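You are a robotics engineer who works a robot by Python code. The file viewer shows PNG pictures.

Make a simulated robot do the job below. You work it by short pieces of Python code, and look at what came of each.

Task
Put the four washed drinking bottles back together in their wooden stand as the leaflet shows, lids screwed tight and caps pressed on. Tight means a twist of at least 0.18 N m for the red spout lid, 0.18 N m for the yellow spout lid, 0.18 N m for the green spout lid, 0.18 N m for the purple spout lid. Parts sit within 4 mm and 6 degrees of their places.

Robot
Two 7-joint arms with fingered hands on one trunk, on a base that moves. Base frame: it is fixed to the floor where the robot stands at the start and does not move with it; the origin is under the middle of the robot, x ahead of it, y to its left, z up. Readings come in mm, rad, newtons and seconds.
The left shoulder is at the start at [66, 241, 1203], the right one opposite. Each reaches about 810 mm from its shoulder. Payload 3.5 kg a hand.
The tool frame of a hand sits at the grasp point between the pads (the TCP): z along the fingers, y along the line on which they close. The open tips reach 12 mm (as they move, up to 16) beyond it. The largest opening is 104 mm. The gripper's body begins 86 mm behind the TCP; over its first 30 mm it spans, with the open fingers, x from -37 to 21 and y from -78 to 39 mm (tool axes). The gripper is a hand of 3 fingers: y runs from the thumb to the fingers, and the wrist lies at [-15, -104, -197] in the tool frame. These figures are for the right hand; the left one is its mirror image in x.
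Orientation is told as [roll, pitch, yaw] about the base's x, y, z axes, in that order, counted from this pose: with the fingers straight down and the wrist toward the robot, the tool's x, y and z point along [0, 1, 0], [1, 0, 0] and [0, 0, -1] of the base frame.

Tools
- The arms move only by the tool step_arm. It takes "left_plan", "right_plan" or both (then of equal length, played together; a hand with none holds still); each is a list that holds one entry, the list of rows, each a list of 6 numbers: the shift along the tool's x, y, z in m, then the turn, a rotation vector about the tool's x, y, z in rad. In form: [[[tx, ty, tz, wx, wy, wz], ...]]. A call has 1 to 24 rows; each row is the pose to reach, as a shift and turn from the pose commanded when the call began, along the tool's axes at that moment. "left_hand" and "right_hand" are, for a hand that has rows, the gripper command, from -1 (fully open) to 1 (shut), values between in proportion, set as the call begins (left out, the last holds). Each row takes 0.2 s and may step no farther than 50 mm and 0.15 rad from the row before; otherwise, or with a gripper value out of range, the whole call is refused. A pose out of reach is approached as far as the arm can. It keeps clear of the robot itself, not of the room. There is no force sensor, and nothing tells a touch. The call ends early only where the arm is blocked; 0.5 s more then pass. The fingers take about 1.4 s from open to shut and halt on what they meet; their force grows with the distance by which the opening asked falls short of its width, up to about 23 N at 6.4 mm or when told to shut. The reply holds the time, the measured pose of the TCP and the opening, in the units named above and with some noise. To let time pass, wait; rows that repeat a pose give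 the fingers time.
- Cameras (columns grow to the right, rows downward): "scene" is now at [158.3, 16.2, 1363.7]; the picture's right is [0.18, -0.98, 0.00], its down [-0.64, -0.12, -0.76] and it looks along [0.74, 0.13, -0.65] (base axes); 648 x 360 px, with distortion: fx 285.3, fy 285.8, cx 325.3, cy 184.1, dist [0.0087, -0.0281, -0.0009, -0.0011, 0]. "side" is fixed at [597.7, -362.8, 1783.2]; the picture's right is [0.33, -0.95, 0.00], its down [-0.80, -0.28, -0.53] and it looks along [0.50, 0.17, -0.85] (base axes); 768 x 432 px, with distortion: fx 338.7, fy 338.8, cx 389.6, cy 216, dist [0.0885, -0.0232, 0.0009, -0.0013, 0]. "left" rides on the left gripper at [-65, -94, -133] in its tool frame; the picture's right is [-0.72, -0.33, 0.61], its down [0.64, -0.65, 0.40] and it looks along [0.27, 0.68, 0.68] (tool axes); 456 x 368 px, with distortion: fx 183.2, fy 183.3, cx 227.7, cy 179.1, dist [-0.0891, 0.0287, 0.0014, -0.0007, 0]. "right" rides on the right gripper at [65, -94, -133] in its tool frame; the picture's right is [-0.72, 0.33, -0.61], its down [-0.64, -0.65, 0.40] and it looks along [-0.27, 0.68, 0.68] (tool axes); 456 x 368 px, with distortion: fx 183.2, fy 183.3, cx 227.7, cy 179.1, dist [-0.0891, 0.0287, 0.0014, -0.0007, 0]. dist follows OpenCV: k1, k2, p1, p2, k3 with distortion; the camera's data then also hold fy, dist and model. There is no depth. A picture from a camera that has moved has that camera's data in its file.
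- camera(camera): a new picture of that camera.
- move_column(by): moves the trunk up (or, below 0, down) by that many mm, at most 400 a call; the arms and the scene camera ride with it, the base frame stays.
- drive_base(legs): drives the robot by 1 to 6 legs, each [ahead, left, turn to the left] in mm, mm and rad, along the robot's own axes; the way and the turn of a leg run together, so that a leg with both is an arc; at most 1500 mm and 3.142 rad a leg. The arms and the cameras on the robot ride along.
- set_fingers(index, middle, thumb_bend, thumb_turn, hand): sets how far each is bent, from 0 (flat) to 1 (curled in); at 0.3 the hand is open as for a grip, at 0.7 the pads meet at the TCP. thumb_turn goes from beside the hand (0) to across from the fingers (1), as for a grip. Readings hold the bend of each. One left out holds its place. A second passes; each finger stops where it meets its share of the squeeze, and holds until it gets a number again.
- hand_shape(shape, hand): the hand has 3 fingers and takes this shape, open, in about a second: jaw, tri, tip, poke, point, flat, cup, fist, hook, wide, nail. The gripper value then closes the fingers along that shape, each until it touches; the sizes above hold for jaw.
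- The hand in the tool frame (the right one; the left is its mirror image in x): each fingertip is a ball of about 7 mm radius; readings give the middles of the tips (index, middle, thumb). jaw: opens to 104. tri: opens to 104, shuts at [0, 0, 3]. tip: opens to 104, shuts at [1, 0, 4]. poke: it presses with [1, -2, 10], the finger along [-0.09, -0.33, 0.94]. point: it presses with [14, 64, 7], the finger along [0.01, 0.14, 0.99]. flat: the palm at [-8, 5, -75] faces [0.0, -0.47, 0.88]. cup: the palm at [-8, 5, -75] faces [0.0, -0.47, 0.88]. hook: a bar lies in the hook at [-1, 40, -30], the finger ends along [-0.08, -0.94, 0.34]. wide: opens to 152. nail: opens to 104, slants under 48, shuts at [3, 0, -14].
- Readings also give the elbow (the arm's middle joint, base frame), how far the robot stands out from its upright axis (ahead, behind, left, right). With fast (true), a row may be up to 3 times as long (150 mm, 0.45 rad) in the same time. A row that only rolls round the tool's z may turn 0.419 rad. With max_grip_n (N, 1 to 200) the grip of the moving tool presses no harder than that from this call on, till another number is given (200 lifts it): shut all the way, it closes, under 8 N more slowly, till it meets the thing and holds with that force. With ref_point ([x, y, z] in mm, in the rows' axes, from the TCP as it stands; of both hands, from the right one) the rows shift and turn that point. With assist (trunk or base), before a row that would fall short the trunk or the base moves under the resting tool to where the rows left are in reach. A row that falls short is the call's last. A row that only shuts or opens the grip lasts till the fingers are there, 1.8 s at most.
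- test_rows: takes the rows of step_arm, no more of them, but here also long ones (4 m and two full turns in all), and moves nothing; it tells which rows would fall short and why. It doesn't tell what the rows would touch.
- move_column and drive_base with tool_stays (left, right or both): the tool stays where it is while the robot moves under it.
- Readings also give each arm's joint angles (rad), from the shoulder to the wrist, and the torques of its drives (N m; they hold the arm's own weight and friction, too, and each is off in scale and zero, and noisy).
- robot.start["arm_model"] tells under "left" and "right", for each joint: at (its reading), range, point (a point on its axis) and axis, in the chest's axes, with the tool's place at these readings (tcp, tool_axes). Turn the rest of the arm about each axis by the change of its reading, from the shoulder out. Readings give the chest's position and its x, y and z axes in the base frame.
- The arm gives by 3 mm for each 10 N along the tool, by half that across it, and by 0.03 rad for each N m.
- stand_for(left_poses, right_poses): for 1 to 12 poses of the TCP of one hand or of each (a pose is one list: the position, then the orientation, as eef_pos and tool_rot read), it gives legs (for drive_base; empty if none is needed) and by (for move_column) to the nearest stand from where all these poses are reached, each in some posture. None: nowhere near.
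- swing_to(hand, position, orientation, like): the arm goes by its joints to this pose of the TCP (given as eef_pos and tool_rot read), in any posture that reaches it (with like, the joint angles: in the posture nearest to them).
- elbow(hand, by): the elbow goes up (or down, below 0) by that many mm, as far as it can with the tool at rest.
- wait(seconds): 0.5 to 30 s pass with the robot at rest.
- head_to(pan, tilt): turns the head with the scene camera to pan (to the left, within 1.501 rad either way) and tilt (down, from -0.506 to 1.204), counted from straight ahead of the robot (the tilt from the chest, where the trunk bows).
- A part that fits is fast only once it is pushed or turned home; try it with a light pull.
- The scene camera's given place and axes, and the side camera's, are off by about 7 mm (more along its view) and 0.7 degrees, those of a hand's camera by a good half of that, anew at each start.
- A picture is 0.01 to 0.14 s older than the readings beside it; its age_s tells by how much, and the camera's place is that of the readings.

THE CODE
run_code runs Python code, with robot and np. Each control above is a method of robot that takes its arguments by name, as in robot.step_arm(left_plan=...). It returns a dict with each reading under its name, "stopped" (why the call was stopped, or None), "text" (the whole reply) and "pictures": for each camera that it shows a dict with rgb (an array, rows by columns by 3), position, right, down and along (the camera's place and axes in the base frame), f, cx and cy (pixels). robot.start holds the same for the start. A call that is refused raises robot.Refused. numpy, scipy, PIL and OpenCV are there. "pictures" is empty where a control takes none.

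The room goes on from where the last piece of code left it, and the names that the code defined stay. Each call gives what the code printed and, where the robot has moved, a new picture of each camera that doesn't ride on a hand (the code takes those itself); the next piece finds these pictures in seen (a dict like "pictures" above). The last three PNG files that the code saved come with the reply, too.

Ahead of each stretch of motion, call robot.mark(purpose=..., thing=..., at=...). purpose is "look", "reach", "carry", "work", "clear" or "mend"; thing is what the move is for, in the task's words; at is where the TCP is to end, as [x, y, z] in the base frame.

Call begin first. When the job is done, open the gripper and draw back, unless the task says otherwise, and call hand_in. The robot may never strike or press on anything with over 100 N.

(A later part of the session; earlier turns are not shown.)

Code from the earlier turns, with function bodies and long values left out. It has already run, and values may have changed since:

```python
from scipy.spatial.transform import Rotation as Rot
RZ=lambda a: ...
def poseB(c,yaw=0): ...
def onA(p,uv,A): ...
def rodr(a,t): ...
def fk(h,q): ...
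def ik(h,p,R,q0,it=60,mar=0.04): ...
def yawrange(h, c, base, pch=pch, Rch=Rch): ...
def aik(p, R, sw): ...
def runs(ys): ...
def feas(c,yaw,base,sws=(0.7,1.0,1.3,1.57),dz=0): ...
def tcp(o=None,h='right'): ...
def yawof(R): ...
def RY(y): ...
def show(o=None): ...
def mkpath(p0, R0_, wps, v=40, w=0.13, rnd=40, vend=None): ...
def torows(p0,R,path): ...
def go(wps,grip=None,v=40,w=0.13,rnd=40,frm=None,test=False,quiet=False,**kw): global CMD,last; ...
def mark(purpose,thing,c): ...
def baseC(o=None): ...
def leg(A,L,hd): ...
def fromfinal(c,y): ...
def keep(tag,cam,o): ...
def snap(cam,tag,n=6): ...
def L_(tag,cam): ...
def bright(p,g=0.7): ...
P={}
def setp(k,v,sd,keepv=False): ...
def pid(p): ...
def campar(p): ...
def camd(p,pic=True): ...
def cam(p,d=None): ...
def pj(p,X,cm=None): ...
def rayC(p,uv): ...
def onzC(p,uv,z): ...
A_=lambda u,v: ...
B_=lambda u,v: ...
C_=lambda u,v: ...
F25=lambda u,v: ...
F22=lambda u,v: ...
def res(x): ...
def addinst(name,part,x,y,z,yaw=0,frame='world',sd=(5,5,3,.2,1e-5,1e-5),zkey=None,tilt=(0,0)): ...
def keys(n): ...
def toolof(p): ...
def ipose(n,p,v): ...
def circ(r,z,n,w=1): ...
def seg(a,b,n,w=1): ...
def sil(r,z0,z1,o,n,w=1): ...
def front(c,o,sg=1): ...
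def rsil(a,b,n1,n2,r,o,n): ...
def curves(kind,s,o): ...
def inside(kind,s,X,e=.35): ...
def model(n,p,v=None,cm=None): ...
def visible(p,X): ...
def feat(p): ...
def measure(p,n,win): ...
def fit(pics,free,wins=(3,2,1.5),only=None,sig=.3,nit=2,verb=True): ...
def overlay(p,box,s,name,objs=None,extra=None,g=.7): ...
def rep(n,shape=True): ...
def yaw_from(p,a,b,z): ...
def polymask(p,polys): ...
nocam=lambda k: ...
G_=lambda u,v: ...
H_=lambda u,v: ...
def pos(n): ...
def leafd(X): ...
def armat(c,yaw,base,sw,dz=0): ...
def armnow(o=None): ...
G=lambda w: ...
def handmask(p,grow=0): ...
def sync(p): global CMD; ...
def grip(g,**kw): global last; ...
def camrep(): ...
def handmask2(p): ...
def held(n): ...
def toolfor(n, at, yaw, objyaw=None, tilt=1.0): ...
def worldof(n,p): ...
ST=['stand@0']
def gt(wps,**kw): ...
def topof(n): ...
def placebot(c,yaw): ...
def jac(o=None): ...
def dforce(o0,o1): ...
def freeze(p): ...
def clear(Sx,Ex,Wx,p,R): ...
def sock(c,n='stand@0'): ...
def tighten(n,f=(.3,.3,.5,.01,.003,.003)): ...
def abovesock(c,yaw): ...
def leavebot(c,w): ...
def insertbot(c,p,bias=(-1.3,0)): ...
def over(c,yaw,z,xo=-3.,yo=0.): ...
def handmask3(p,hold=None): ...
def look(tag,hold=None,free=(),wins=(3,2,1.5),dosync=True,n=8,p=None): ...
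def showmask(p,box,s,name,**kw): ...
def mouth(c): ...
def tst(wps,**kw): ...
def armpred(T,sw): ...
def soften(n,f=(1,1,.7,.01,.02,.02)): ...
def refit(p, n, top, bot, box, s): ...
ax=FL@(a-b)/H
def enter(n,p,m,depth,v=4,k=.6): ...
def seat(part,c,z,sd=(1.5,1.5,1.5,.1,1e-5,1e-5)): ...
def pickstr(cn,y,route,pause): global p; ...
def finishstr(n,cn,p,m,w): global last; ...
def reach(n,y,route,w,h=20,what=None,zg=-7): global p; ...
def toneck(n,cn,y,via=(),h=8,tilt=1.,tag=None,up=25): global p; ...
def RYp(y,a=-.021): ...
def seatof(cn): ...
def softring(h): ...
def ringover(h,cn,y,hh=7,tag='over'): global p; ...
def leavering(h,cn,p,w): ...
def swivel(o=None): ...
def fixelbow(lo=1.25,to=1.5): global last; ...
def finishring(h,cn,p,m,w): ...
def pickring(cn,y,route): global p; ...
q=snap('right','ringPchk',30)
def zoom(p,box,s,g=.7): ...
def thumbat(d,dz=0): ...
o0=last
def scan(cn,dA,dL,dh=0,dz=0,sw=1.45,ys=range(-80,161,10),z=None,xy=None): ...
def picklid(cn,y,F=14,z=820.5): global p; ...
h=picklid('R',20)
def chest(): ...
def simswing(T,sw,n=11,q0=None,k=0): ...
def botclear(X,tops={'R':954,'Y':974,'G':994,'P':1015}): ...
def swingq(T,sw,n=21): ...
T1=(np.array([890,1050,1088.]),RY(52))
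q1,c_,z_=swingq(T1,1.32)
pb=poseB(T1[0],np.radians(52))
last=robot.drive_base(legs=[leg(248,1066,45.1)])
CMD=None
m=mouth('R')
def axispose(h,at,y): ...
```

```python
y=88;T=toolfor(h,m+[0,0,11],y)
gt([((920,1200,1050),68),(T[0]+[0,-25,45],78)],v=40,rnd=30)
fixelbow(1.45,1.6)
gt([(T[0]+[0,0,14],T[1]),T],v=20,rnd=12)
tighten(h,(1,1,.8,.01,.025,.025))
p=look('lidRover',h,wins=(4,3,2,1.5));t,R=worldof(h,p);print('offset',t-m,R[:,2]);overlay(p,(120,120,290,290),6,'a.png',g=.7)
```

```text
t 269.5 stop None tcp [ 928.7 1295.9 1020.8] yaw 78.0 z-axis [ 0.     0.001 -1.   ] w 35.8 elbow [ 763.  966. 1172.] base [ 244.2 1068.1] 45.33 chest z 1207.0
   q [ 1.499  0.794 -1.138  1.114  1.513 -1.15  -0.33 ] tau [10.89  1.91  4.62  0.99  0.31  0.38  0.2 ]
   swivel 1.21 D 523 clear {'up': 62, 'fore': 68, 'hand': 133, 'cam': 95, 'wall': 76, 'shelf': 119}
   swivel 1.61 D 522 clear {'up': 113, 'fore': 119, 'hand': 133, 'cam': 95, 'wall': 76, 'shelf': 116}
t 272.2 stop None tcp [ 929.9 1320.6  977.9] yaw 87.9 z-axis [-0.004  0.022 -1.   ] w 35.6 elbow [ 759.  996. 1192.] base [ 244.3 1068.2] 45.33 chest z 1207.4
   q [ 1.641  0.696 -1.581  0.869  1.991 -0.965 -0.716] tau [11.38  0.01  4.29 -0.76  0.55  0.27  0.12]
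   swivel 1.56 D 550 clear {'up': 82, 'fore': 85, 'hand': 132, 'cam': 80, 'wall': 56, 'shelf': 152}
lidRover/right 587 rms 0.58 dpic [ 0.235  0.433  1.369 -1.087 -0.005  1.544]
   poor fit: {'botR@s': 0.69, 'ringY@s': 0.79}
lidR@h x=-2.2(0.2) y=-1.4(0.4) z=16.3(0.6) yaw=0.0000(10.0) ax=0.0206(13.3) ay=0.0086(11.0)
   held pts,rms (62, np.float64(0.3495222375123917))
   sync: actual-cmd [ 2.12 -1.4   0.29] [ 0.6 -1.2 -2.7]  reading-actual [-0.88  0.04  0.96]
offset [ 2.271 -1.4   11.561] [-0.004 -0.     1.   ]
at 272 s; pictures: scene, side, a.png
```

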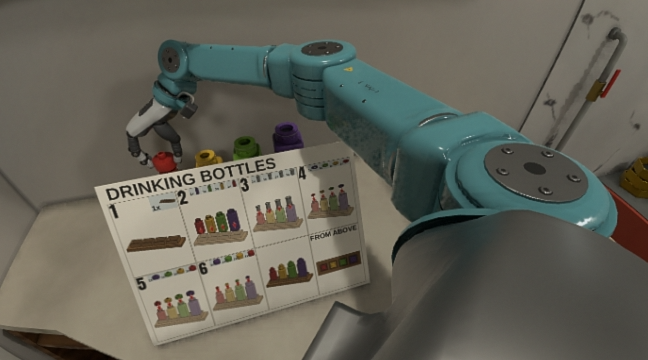

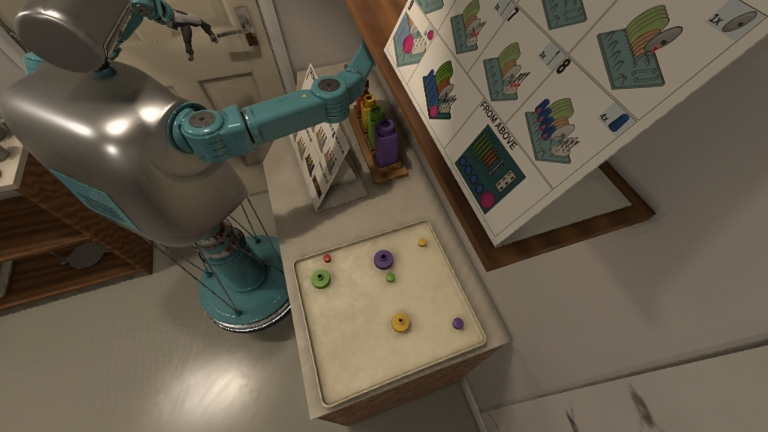

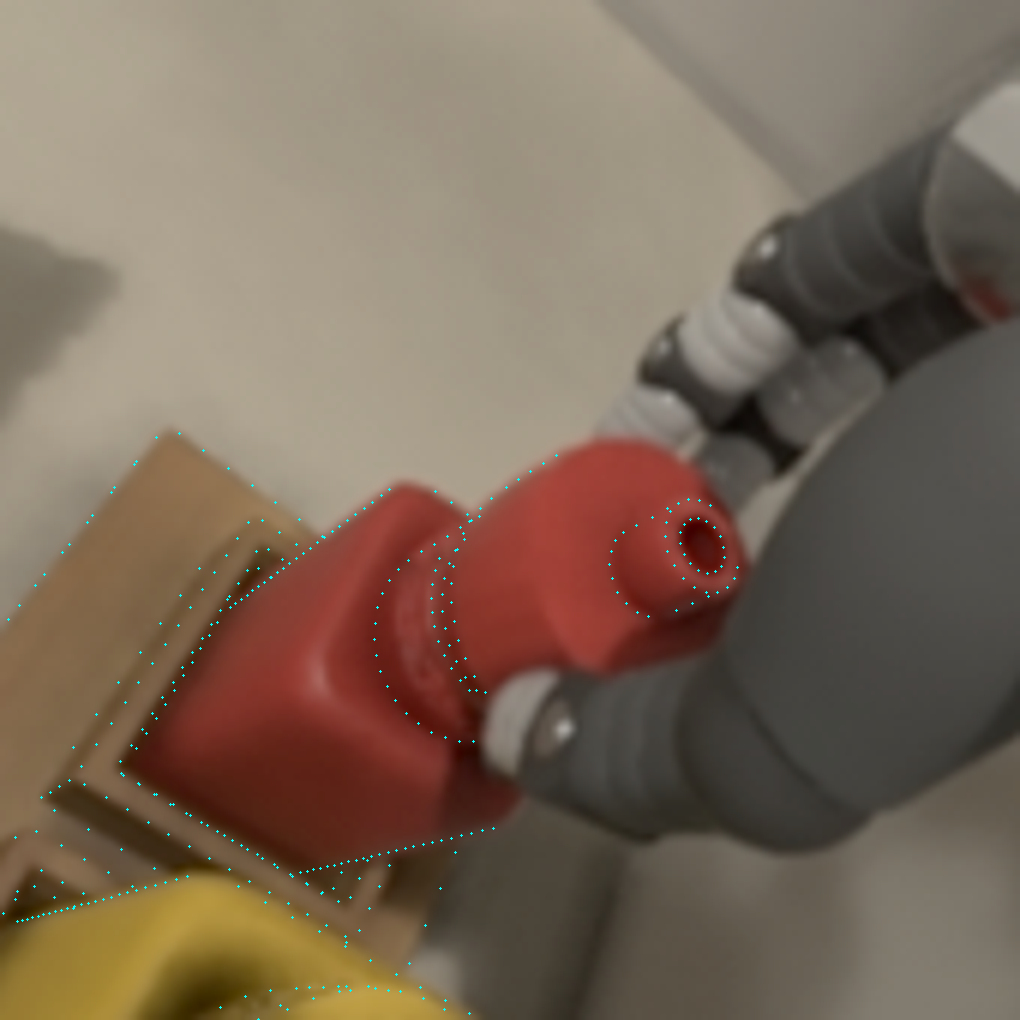

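```python
def avgrd(n=10):
    rs=[robot.camera(camera='right') for i in range(n)];o=dict(rs[-1])
    for k in('right_joint torques','right_joint angles','right_eef_pos','right_tool_rot','right_fingertips'):o[k]=np.mean([r[k] for r in rs],0)
    o['sdtau']=np.std([r['right_joint torques'] for r in rs],0);return o
o0=avgrd();print(o0['right_joint torques'],o0['sdtau'])
v0=held(h)[0].copy();ax=m+[.5,-.3,0];off=CMD[0]-t
go([(ax+off+[0,0,6.5],CMD[1]),(ax+off+[0,0,-3],CMD[1])],v=4,rnd=1)
o1=avgrd();print('lag',tcp(o1)[0]-CMD[0],'force',dforce(o0,o1),o1['right_joint torques'],o1['right_fingertips'])
q=look('lidRin',h,dosync=False);t,R=worldof(h,q);print('offset',t-m,R[:,2],'slip',held(h)[0]-v0);overlay(q,(150,160,270,280),8,'a.png',g=.7)
```

```text
Traceback (most recent call last):
  File "code110", line 5, in <module>
    o0=avgrd();print(o0['right_joint torques'],o0['sdtau'])
  File "code110", line 3, in avgrd
    for k in('right_joint torques','right_joint angles','right_eef_pos','right_tool_rot','right_fingertips'):o[k]=np.mean([r[k] for r in rs],0)
                                                                                                                           ~^^^
KeyError: 'right_joint torques'
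at 272 s; pictures: none, as the robot has not moved
```

```python
r=robot.camera(camera='right');print(list(r.keys()));print(r['text']);print(list(last.keys()));print(last['text'])
r=robot.test_rows(right_plan=[[[0,0,0,0,0,0]]]);print(list(r.keys()))
```

```text
['stopped', 'text', 'taken', 'pictures']
taken
['stopped', 'text', 't', 'left_eef_pos', 'left_tool_rot', 'left_grip_width', 'left_shape', 'left_bend', 'left_fingertips', 'left_joint angles', 'left_joint torques', 'left_elbow', 'right_eef_pos', 'right_tool_rot', 'right_grip_width', 'right_shape', 'right_bend', 'right_fingertips', 'right_joint angles', 'right_joint torques', 'right_elbow', "right joints allow a turn about the tool's z of", 'trunk travel left (down, up)', 'robot x, y, heading', 'stands out', 'chest position', 'chest axes', 'head pan, tilt', 'pictures']
t: 272.2
left_eef_pos: [1475.3, 615.1, 1070.8]
left_tool_rot: [0.0, -0.002, -0.114]
left_grip_width: 103.7
left_shape: jaw
left_bend: [0.3, 0.3, 0.3, 0.97]
left_fingertips: [[-6.2, 58.8, 2.5], [11.6, 58.5, 3.9], [0.4, -59.4, 2.2]]
left_joint angles: [1.176, 0.742, -0.696, 2.244, 0.888, -1.923, 1.004]
left_joint torques: [11.87, 1.91, 4.63, 0.87, -0.43, 0.42, -0.01]
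left_elbow: [1317.4, 860.6, 1107.9]
right_eef_pos: [1612.8, 85.9, 977.9]
right_tool_rot: [0.005, -0.022, 0.63]
right_grip_width: 35.6
right_shape: jaw
right_bend: [0.57, 0.57, 0.55, 1.0]
right_fingertips: [[5.9, 24.4, 4.2], [-11.6, 24.6, 3.6], [-0.2, -27.4, 3.3]]
right_joint angles: [1.641, 0.696, -1.581, 0.869, 1.991, -0.965, -0.716]
right_joint torques: [11.38, 0.01, 4.29, -0.76, 0.55, 0.27, 0.12]
right_elbow: [1251.7, 19.4, 1192.2]
right joints allow a turn about the tool's z of: [2.269, -0.175]
trunk travel left (down, up): [-302.0, 452.0]
robot x, y, heading: [990.5, 468.6, -0.113]
stands out: [721.0, 240.0, 505.0, 476.0]
chest position: [1032.9, 461.5, 1207.4]
chest axes: [[0.9856, -0.1121, -0.1264], [0.113, 0.9936, 0.0], [0.1256, -0.0143, 0.992]]
head pan, tilt: [-1.051, 0.752]
['stopped', 'text', 'every row is in reach', 'right fingertips at the last pose, as now bent (base frame)', 'pictures']
at 272 s; pictures: scene, side
```

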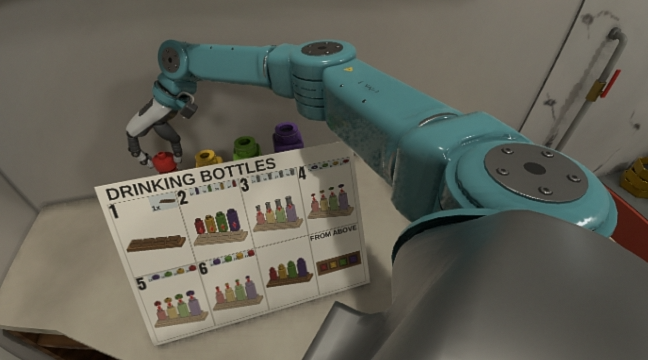

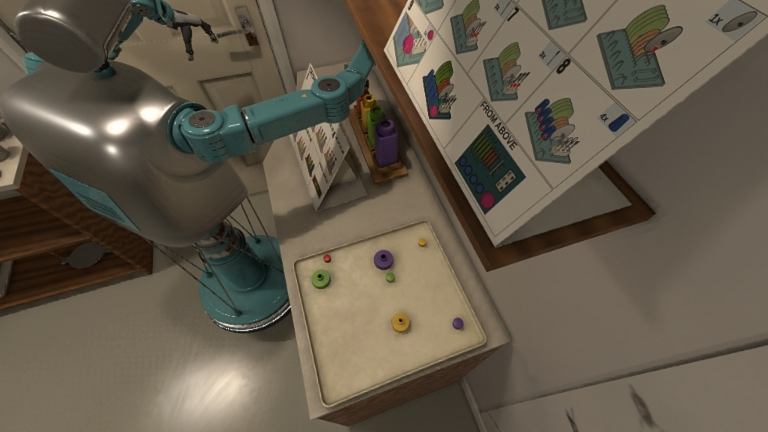

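```python
o0=last;v0=held(h)[0].copy();ax=m+[.5,-.3,0];off=CMD[0]-t
go([(ax+off+[0,0,6.5],CMD[1]),(ax+off+[0,0,-3],CMD[1])],v=4,rnd=1)
o1=last;print('lag',tcp(o1)[0]-CMD[0],'force',dforce(o0,o1),o1['right_fingertips'])
q=look('lidRin',h,dosync=False);t,R=worldof(h,q);print('offset',t-m,R[:,2],'slip',held(h)[0]-v0);overlay(q,(150,160,270,280),8,'a.png',g=.7)
```

```text
t 273.7 stop None tcp [ 928.4 1320.9  962.4] yaw 87.9 z-axis [-0.004  0.022 -1.   ] w 35.6 elbow [ 761. 1000. 1182.] base [ 244.3 1068.2] 45.33 chest z 1207.4
   q [ 1.609  0.693 -1.574  0.873  1.984 -0.939 -0.723] tau [11.48  0.87  4.44 -0.59  0.53  0.29  0.15]
lag [-0.583 -0.667  0.017] force [-0.105  0.568 -0.698] [[5.9, 24.4, 4.2], [-11.6, 24.6, 3.6], [-0.2, -27.4, 3.3]]
lidRin/right 537 rms 0.56 dpic [ 0.237 -0.815  0.383 -1.043  0.978  1.476]
   poor fit: {'botR@s': 0.72, 'botY@s': 0.67, 'ringY@s': 0.78}
lidR@h x=-1.8(0.2) y=-1.6(0.4) z=16.3(0.6) yaw=0.0000(10.0) ax=0.0237(13.3) ay=-0.0068(11.3)
   held pts,rms (62, np.float64(0.3410883502701828))
offset [-0.439 -0.618 -4.064] [0.011 0.001 1.   ] slip [ 0.416 -0.172  0.011]
at 274 s; pictures: scene, side, a.png
```

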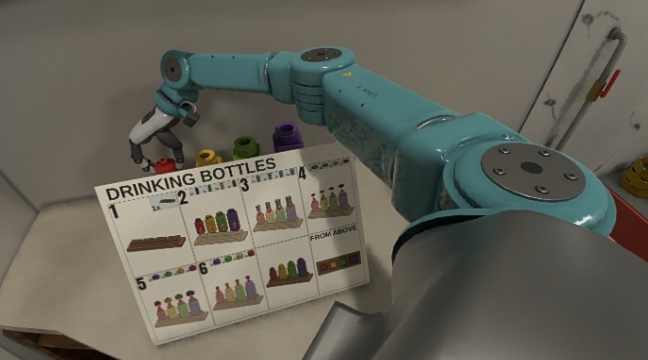

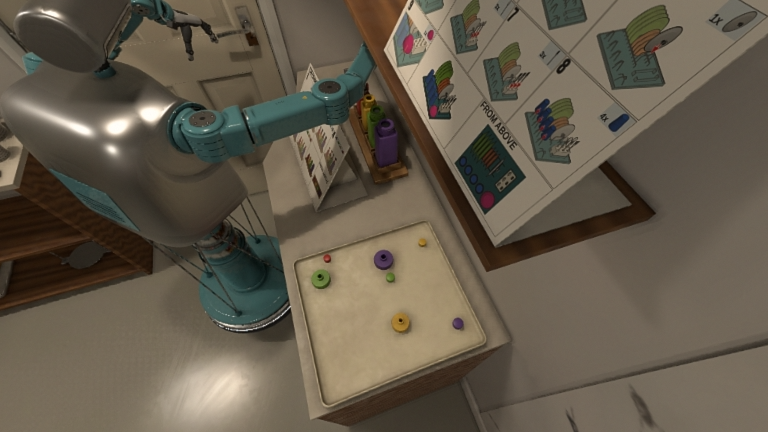

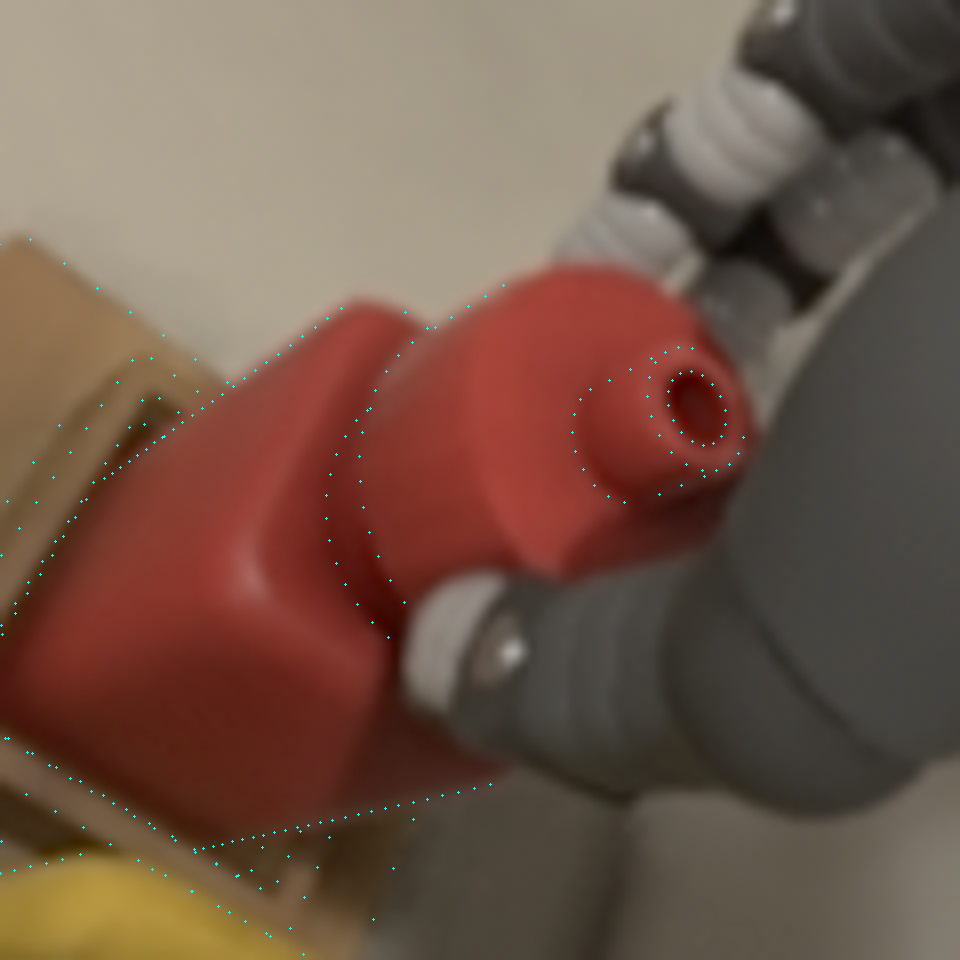

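```python
ST.remove('ringR@s')
go([(CMD[0]+[.4,.3,-7],CMD[1])],v=3.5,rnd=1)
print('lag',tcp()[0]-CMD[0],'force',dforce(o1,last),last['right_fingertips'])
q=look('lidRin2',h,dosync=False);t,R=worldof(h,q);print('offset',t-m,R[:,2],'slip',held(h)[0]-v0);overlay(q,(150,160,270,280),8,'a.png',g=.7)
```

```text
t 274.6 stop None tcp [ 928.7 1320.6  958.1] yaw 87.9 z-axis [-0.004  0.022 -1.   ] w 35.6 elbow [ 758. 1000. 1178.] base [ 244.2 1068.1] 45.33 chest z 1207.5
   q [ 1.597  0.688 -1.571  0.86   1.984 -0.934 -0.731] tau [10.19 -0.47  3.54 -0.7   0.33  0.37  0.04]
lag [-0.652 -1.355  2.717] force [-0.824 -1.886  3.687] [[5.9, 24.4, 4.2], [-11.6, 24.6, 3.6], [-0.2, -27.4, 3.3]]
lidRin2/right 531 rms 0.55 dpic [ 0.429  0.153  0.072 -1.482  0.543 -1.063]
   poor fit: {'botR@s': 0.69, 'botY@s': 0.62, 'ringY@s': 0.78}
lidR@h x=-1.6(0.3) y=-1.8(0.4) z=16.2(0.6) yaw=-0.0000(10.0) ax=0.0328(13.6) ay=-0.0152(11.5)
   held pts,rms (63, np.float64(0.371827417381722))
offset [-0.633 -0.652 -7.989] [0.016 0.01  1.   ] slip [ 0.554 -0.342 -0.098]
at 275 s; pictures: scene, side, a.png
```

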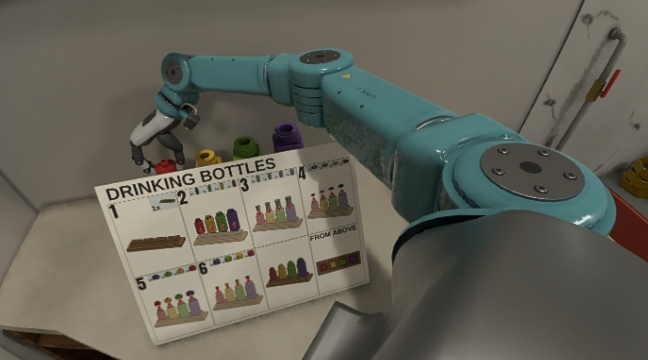

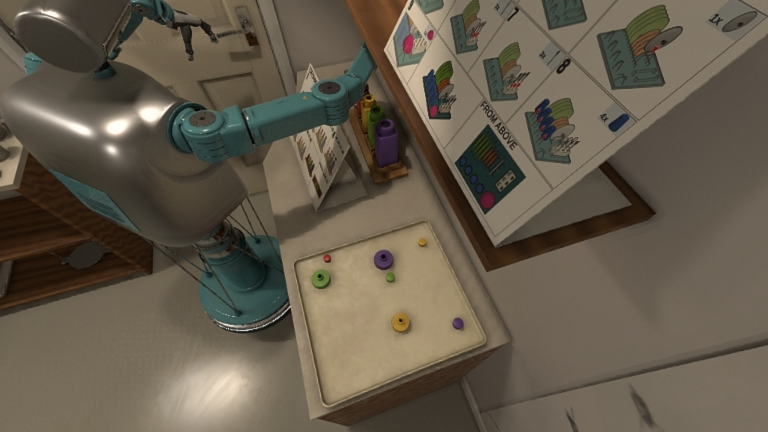

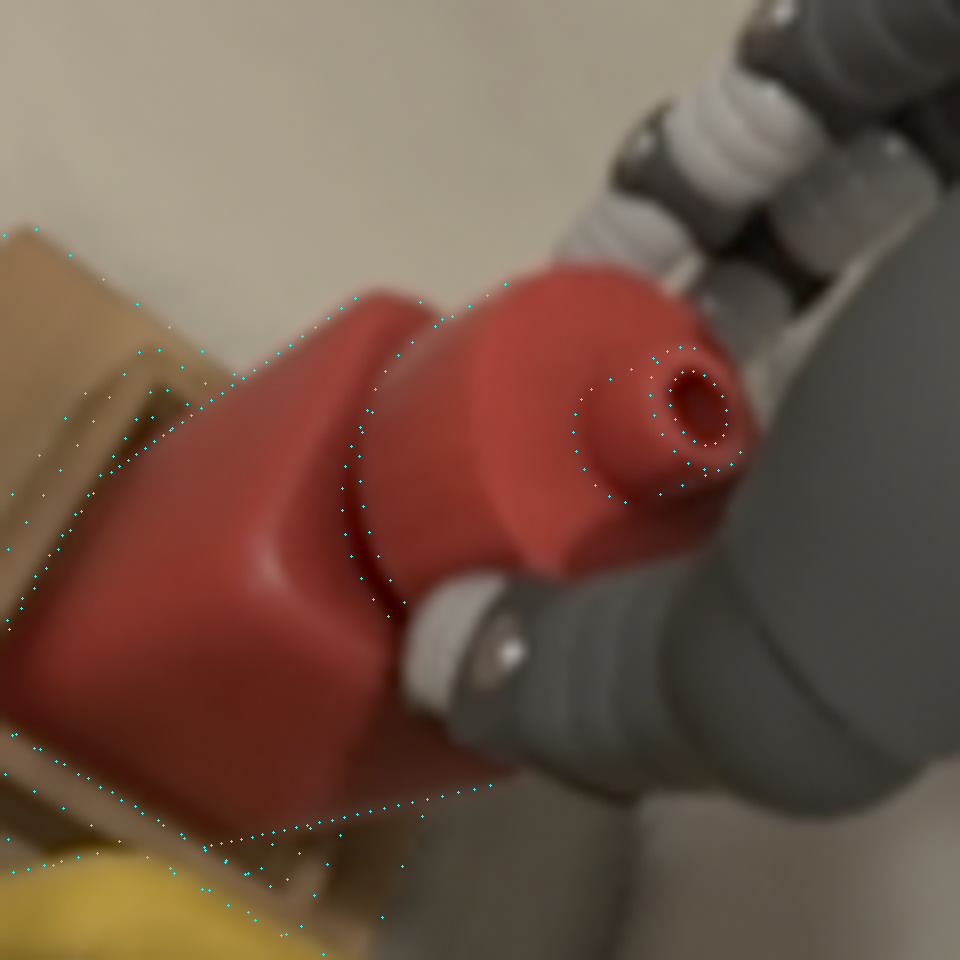

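```python
def twist(o=None):
    o=o or last;J=jac(o);return J[5,6]
def arc(ctr,deg,dz=0,w=.14,grip=None,quiet=False,shift=(0,0),**kw):
    # turn the commanded pose about the vertical through ctr
    global last,CMD
    p0,R=CMD;a=np.radians(deg);T=abs(a)/w;ramp=min(1.5,T);n=int(np.ceil(T+ramp));tt=np.linspace(0,1,400)*(T+ramp)
    ss=np.cumsum(np.minimum(1,np.minimum(tt,T+ramp-tt)/ramp));ss/=ss[-1];sk=np.interp(np.arange(1,n+1)/n*(T+ramp),tt,ss);sk[-1]=1
    c3=np.r_[ctr[:2],0];path=[(c3+RZ(a*s)@(p0-c3)+np.r_[np.array(shift)*s,dz*s],RZ(a*s)@R) for s in sk]
    k=dict(right_plan=[torows(p0,R,path)],**kw)
    if grip is not None:k['right_hand']=grip
    last=robot.step_arm(**k);CMD=path[-1]
    if last['stopped']:print('STOPPED',last['stopped']);CMD=None;show();return
    if not quiet:
        a_=tcp();print('t',last['t'],'yaw %.1f'%yawof(a_[1]),'lag',(a_[0]-CMD[0]).round(1),'rot lag mrad',(Rot.from_matrix(a_[1]@CMD[1].T).as_rotvec()*1000).round(0),'z %.1f'%a_[0][2],'tau',last['right_joint torques'],'Jz %.2f'%twist(),'w',last['right_grip_width'],last['right_fingertips']);armnow()
    return last
mark('work','red spout lid',CMD[0]);ctr=CMD[0]+CMD[1]@held(h)[0];print(ctr-m)
for d in(-33,-40,-47):
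    arc(ctr,d,dz=d/360*3.5)
    if swivel()[0]<1.35:print('elbow low');break
q=look('lidRs1',h,dosync=False);t,R=worldof(h,q);print('offset',t-m,R[:,2],'slip',held(h)[0]-v0);overlay(q,(110,120,290,300),5.5,'a.png',g=.7)
```

```text
[ 0.334 -0.323 -9.907]
t 276.2 yaw 55.2 lag [-1.5 -0.8  2.7] rot lag mrad [-1. -1.  6.] z 957.8 tau [9.87, -1.39, 3.74, -1.22, 0.09, 0.09, 0.17] Jz -0.79 w 36.0 [[6.4, 22.8, 4.1], [-10.9, 23.5, 4.3], [-0.2, -28.7, 2.7]]
   swivel 1.85 D 506 clear {'up': 111, 'fore': 91, 'hand': 97, 'cam': 33, 'wall': 118, 'shelf': 126}
t 277.9 yaw 15.0 lag [-0.9  0.8  0.8] rot lag mrad [2. 2. 3.] z 955.5 tau [10.07, -1.43, 3.8, -2.01, 0.09, -0.04, 0.19] Jz -0.79 w 36.0 [[6.4, 22.8, 4.1], [-13.1, 23.5, 3.5], [-0.1, -27.7, 3.8]]
   swivel 1.95 D 502 clear {'up': 124, 'fore': 69, 'hand': 65, 'cam': 32, 'wall': 167, 'shelf': 117}
t 279.7 yaw -31.8 lag [-1.9  0.2  2.4] rot lag mrad [3. 4. 6.] z 956.6 tau [10.82, -0.56, 2.98, -1.99, 0.19, -0.07, 0.22] Jz -0.79 w 36.0 [[7.3, 23.6, 4.4], [-13.1, 23.5, 3.5], [-0.1, -27.7, 3.8]]
   swivel 1.98 D 563 clear {'up': 109, 'fore': 67, 'hand': 67, 'cam': 111, 'wall': 166, 'shelf': 159}
lidRs1/right 388 rms 0.52 dpic [-0.666 -0.309  0.368  1.218 -1.54  -1.653]
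   poor fit: {'botR@s': 0.82}
lidR@h x=-1.5(0.2) y=-2.0(0.4) z=16.2(0.6) yaw=-0.0000(10.0) ax=0.0435(14.0) ay=-0.0085(11.0)
   held pts,rms (58, np.float64(0.32839338692368547))
offset [-0.679  0.608 -9.824] [ 0.016 -0.026  1.   ] slip [ 0.67  -0.524 -0.146]
at 280 s; pictures: scene, side, a.png
```

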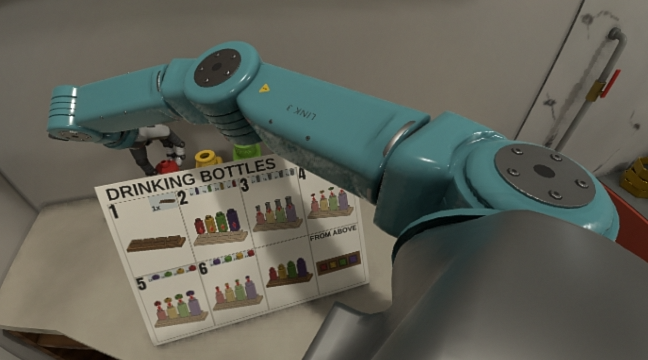

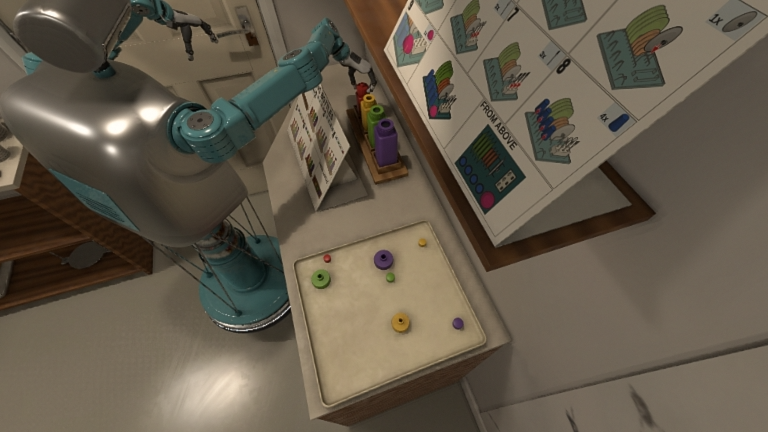

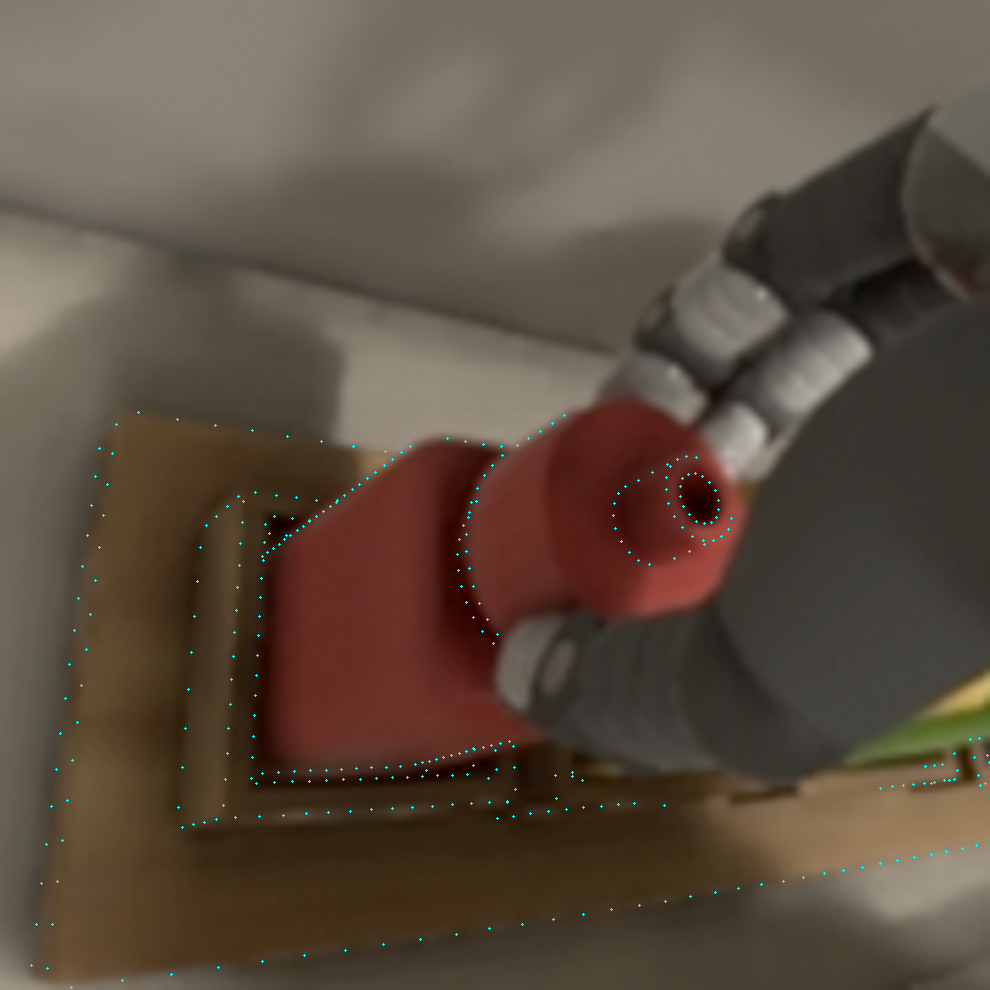

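```python
def arcpath(p0,R,ctr,deg,dz,w=.145,pre=0,npre=0,shift=(0,0)):
    a=np.radians(deg);T=abs(a)/w;ramp=min(1.5,T);n=int(np.ceil(T+ramp));tt=np.linspace(0,1,400)*(T+ramp)
    ss=np.cumsum(np.minimum(1,np.minimum(tt,T+ramp-tt)/ramp));ss/=ss[-1];sk=np.interp(np.arange(1,n+1)/n*(T+ramp),tt,ss);sk[-1]=1
    c3=np.r_[ctr[:2],0];path=[(p0+[0,0,pre*(i+1)/npre],R) for i in range(npre)]
    for i,s in enumerate(sk):path.append((c3+RZ(a*s)@(p0-c3)+np.r_[np.array(shift)*s,dz*s+pre*(1 if npre else min(1,(i+1)/3))],RZ(a*s)@R))
    return path
def play(path,grip=None,**kw):
    global last,CMD
    p0,R=CMD;k=dict(right_plan=[torows(p0,R,path)],**kw)
    if grip is not None:k['right_hand']=grip
    last=robot.step_arm(**k);CMD=path[-1]
    if last['stopped']:print('STOPPED',last['stopped']);CMD=None;show();raise RuntimeError('stopped')
    a_=tcp();print('t',last['t'],'yaw %.1f'%yawof(a_[1]),'lag',(a_[0]-CMD[0]).round(1),'rot',(Rot.from_matrix(a_[1]@CMD[1].T).as_rotvec()*1000).round(0),'z %.1f'%a_[0][2],'tau',last['right_joint torques'],'w',last['right_grip_width'],last['right_fingertips']);armnow()
def back(cn,deg,up=2.,shift=(0,0)):
    play(arcpath(*CMD,ctr,deg,0,pre=up,npre=2,shift=shift),grip=G(2*P['lid%s.ro'%cn]+11))
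def stroke(deg,press=2.,pitch=4.5):
    play(arcpath(*CMD,ctr,-deg,-deg/360*pitch,pre=-press))
back('R',120)
Rl='lidR@s';addinst(Rl,'lidR',m[0],m[1],m[2]-10,sd=(1.5,1.5,3,.1,.02,.02));ST.append(Rl)
q=look('lidRb1',free=[Rl,'botR@s'],dosync=False);print(pos(Rl)-m,'in tool',toolof(q)[1].T@(pos(Rl)-toolof(q)[0]));overlay(q,(130,150,280,300),6.5,'a.png',g=.7)
```

```text
t 283.8 yaw 87.9 lag [-2.1  1.7 -0.4] rot [1. 7. 1.] z 955.8 tau [12.11, 0.81, 3.88, -0.7, 0.52, 0.24, 0.19] w 54.2 [[6.2, 35.3, 3.9], [-11.7, 34.4, 4.3], [-0.1, -36.1, 3.0]]
   swivel 1.58 D 553 clear {'up': 73, 'fore': 74, 'hand': 131, 'cam': 70, 'wall': 56, 'shelf': 162}
lidRb1/right 505 rms 0.52 dpic [ 0.276 -0.513  1.395  0.411  2.797 -0.766]
   poor fit: {'ringY@s': 0.82}
lidR@s x=929.7(0.3) y=1319.6(0.6) z=940.8(0.9) ax=-0.0025(11.8) ay=0.0044(12.3)
botR@s x=929.2(0.4) y=1319.6(0.3) z=824.5(1.0) yaw=-0.0525(22.0)
[-0.883 -1.109 -8.201] in tool [-2.441 -3.336 15.199]
at 284 s; pictures: scene, side, a.png
```

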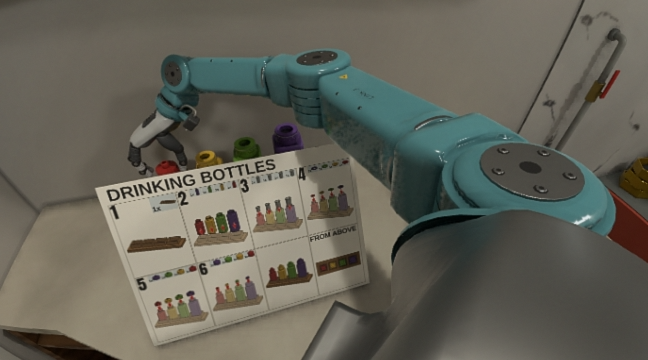

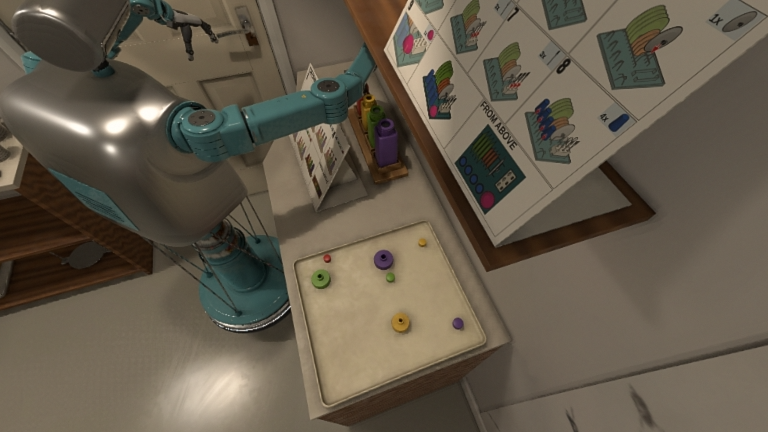

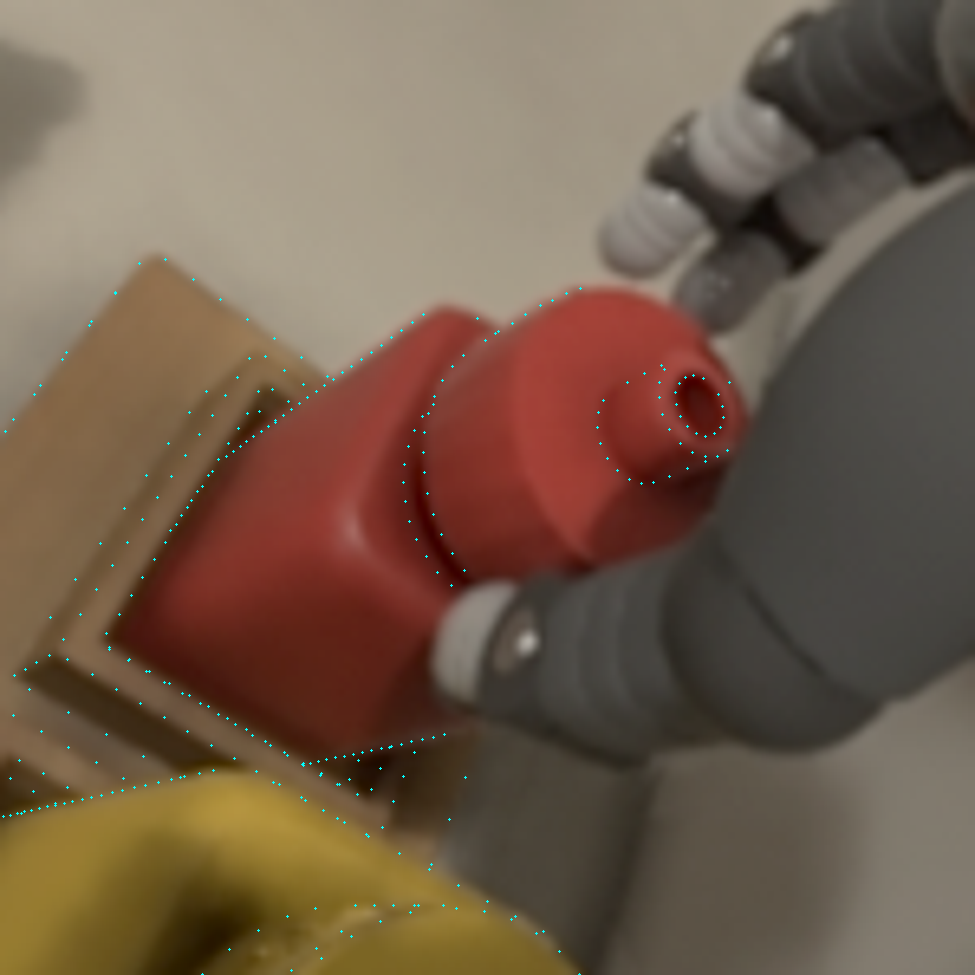

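```python
grip(1.0,max_grip_n=8)
stroke(60,press=1.5)
q=snap('scene','sR2a',6);
if abs(last['right_joint torques'][6])<.33: stroke(60,press=0)
def lidcheck(cn,tag,box=(110,120,290,300),s=5.5):
    l='lid%s@s'%cn;q=look(tag,free=[l,'bot%s@s'%cn],dosync=False);print('lid-mouth',pos(l)-mouth(cn),'in tool',toolof(q)[1].T@(pos(l)-toolof(q)[0]));overlay(q,box,s,'a.png',g=.7);return q
q=lidcheck('R','lidRs2')
```

```text
grip t 285.3 w 39.0 [[5.7, 25.7, 3.4], [-10.8, 26.0, 2.7], [0.2, -27.6, 3.0]] None
t 287.5 yaw 28.1 lag [-1.   0.9  1.3] rot [ 5. -3.  4.] z 955.3 tau [9.99, -0.85, 3.71, -2.85, -0.31, 0.0, 0.14] w 39.2 [[6.2, 25.0, 4.2], [-10.4, 25.8, 3.0], [-1.4, -27.4, 3.3]]
   swivel 1.96 D 497 clear {'up': 127, 'fore': 74, 'hand': 71, 'cam': 26, 'wall': 156, 'shelf': 113}
t 289.5 yaw -31.9 lag [-1.8  0.3  1.2] rot [ 4. -6.  4.] z 954.4 tau [11.41, 0.36, 2.18, -2.61, -0.21, -0.31, 0.16] w 39.2 [[6.2, 25.0, 4.2], [-10.4, 25.8, 3.0], [-0.3, -27.7, 4.2]]
   swivel 2.04 D 562 clear {'up': 111, 'fore': 65, 'hand': 64, 'cam': 110, 'wall': 166, 'shelf': 157}
lidRs2/right 373 rms 0.55 dpic [-1.128  0.136 -0.183  1.584 -3.391 -4.23 ]
   poor fit: {'botG@s': 0.8}
lidR@s x=930.0(0.5) y=1320.1(0.6) z=939.8(1.1) ax=0.0047(17.1) ay=0.0115(12.1)
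botR@s x=929.8(0.2) y=1320.1(0.3) z=824.5(1.0) yaw=-0.0865(14.6)
lid-mouth [ 0.19  -0.022 -9.232] in tool [-2.265 -1.58  13.821]
at 289 s; pictures: scene, side, a.png
```

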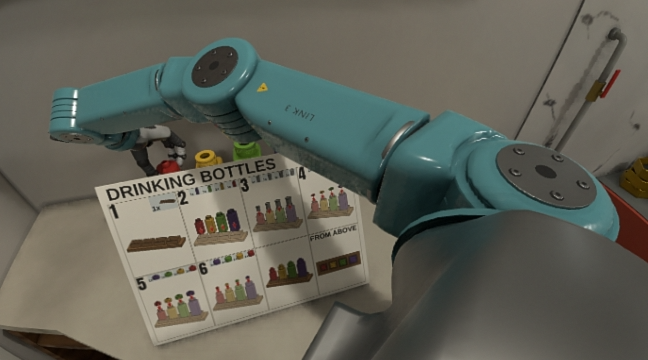

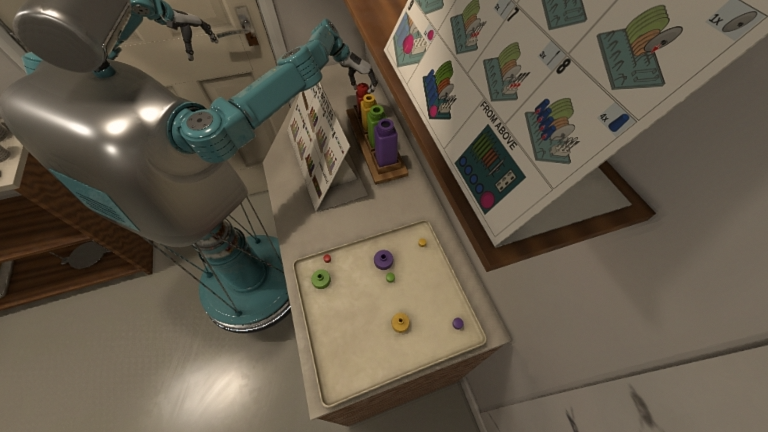

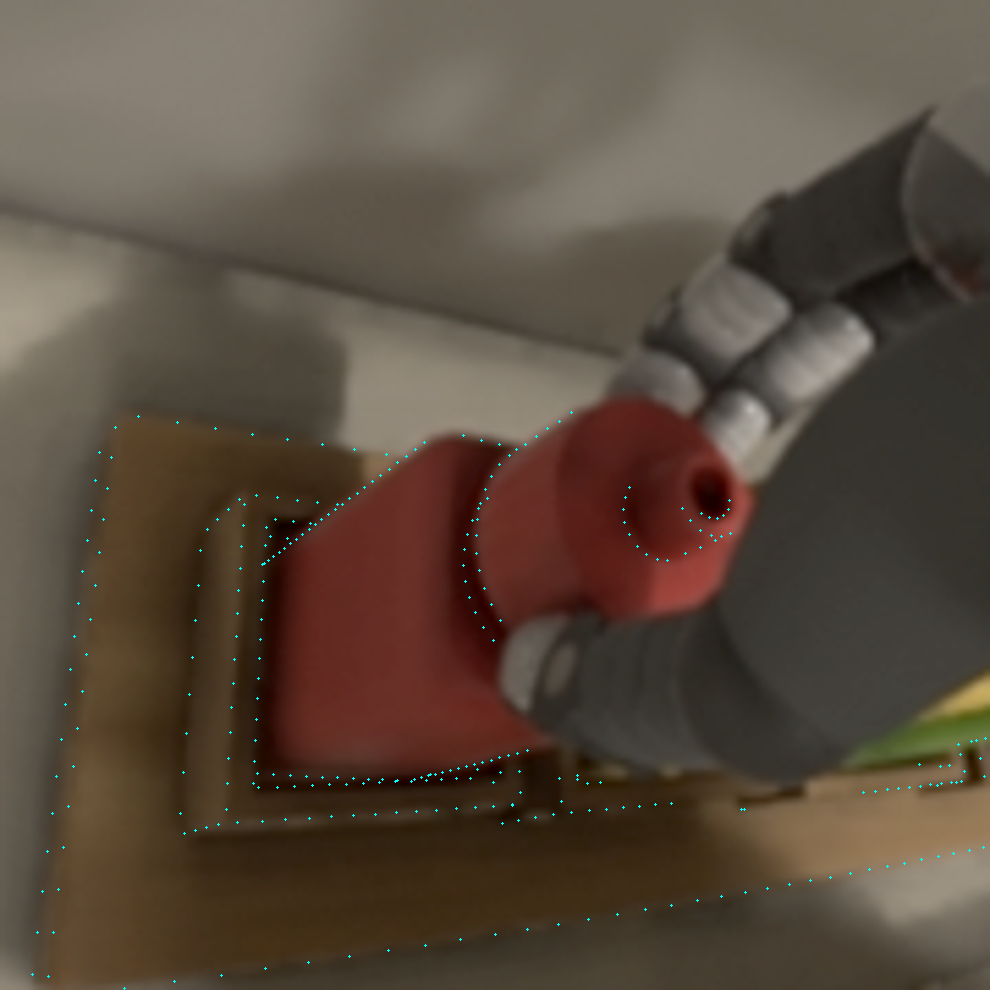

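```python
back('R',120,up=2.5)
q=lidcheck('R','lidRb2',(150,160,270,280),8)
grip(1.0,max_grip_n=8)
stroke(60,press=2)
if abs(last['right_joint torques'][6])<.3: stroke(60,press=0)
q=look('lidRs3',free=['lidR@s','botR@s'],dosync=False);print('lid-mouth',pos('lidR@s')-mouth('R'));overlay(q,(110,120,290,300),5.5,'b.png',g=.7)
```

```text
t 293.6 yaw 87.8 lag [-1.5  0.3  0.6] rot [ 0.  2. -1.] z 956.3 tau [11.36, -0.19, 4.35, -0.79, 0.68, 0.15, 0.11] w 54.5 [[5.9, 35.0, 4.3], [-10.9, 34.9, 3.9], [-0.9, -36.0, 3.2]]
   swivel 1.60 D 552 clear {'up': 74, 'fore': 75, 'hand': 131, 'cam': 69, 'wall': 56, 'shelf': 161}
lidRb2/right 504 rms 0.53 dpic [ 0.376 -0.083  1.946 -0.573  2.292 -1.782]
   poor fit: {'botY@s': 0.61, 'ringY@s': 0.76}
lidR@s x=929.2(0.3) y=1319.2(0.5) z=939.8(0.7) ax=0.0069(10.1) ay=-0.0030(10.5)
botR@s x=929.1(0.4) y=1318.4(0.3) z=824.5(1.0) yaw=-0.0416(26.5)
lid-mouth [ 0.091  0.863 -9.255] in tool [-1.227 -2.577 16.207]
   grip t 294.9 w 39.1 [[5.2, 26.5, 4.0], [-11.3, 26.1, 4.8], [-0.1, -28.1, 3.3]] None
t 297.1 yaw 27.7 lag [-1.5  1.2  0.2] rot [ 4. -0. -2.] z 953.2 tau [10.21, -0.74, 3.57, -1.92, -0.07, 0.02, 0.21] w 36.7 [[6.6, 25.0, 3.3], [-11.7, 25.4, 3.5], [0.4, -29.1, 3.3]]
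   swivel 2.02 D 497 clear {'up': 135, 'fore': 74, 'hand': 70, 'cam': 25, 'wall': 156, 'shelf': 106}
t 299.4 yaw -32.0 lag [-0.6  1.3  1.7] rot [-1. -4.  3.] z 953.9 tau [11.32, -0.27, 2.11, -2.84, -0.24, -0.09, 0.24] w 36.1 [[6.6, 25.0, 3.3], [-11.7, 25.4, 3.5], [0.4, -29.1, 3.3]]
   swivel 2.07 D 564 clear {'up': 113, 'fore': 66, 'hand': 66, 'cam': 112, 'wall': 165, 'shelf': 157}
lidRs3/right 358 rms 0.47 dpic [-0.187  0.2    0.554  0.666 -0.869 -1.087]
   poor fit: {'botG@s': 0.69}
lidR@s x=930.7(0.6) y=1321.3(0.8) z=937.3(1.4) ax=0.0006(17.4) ay=0.0036(13.6)
botR@s x=930.0(0.2) y=1321.2(0.3) z=824.5(1.0) yaw=-0.0845(12.3)
lid-mouth [  0.72    0.124 -11.79 ]
at 299 s; pictures: scene, side, a.png, b.png
```

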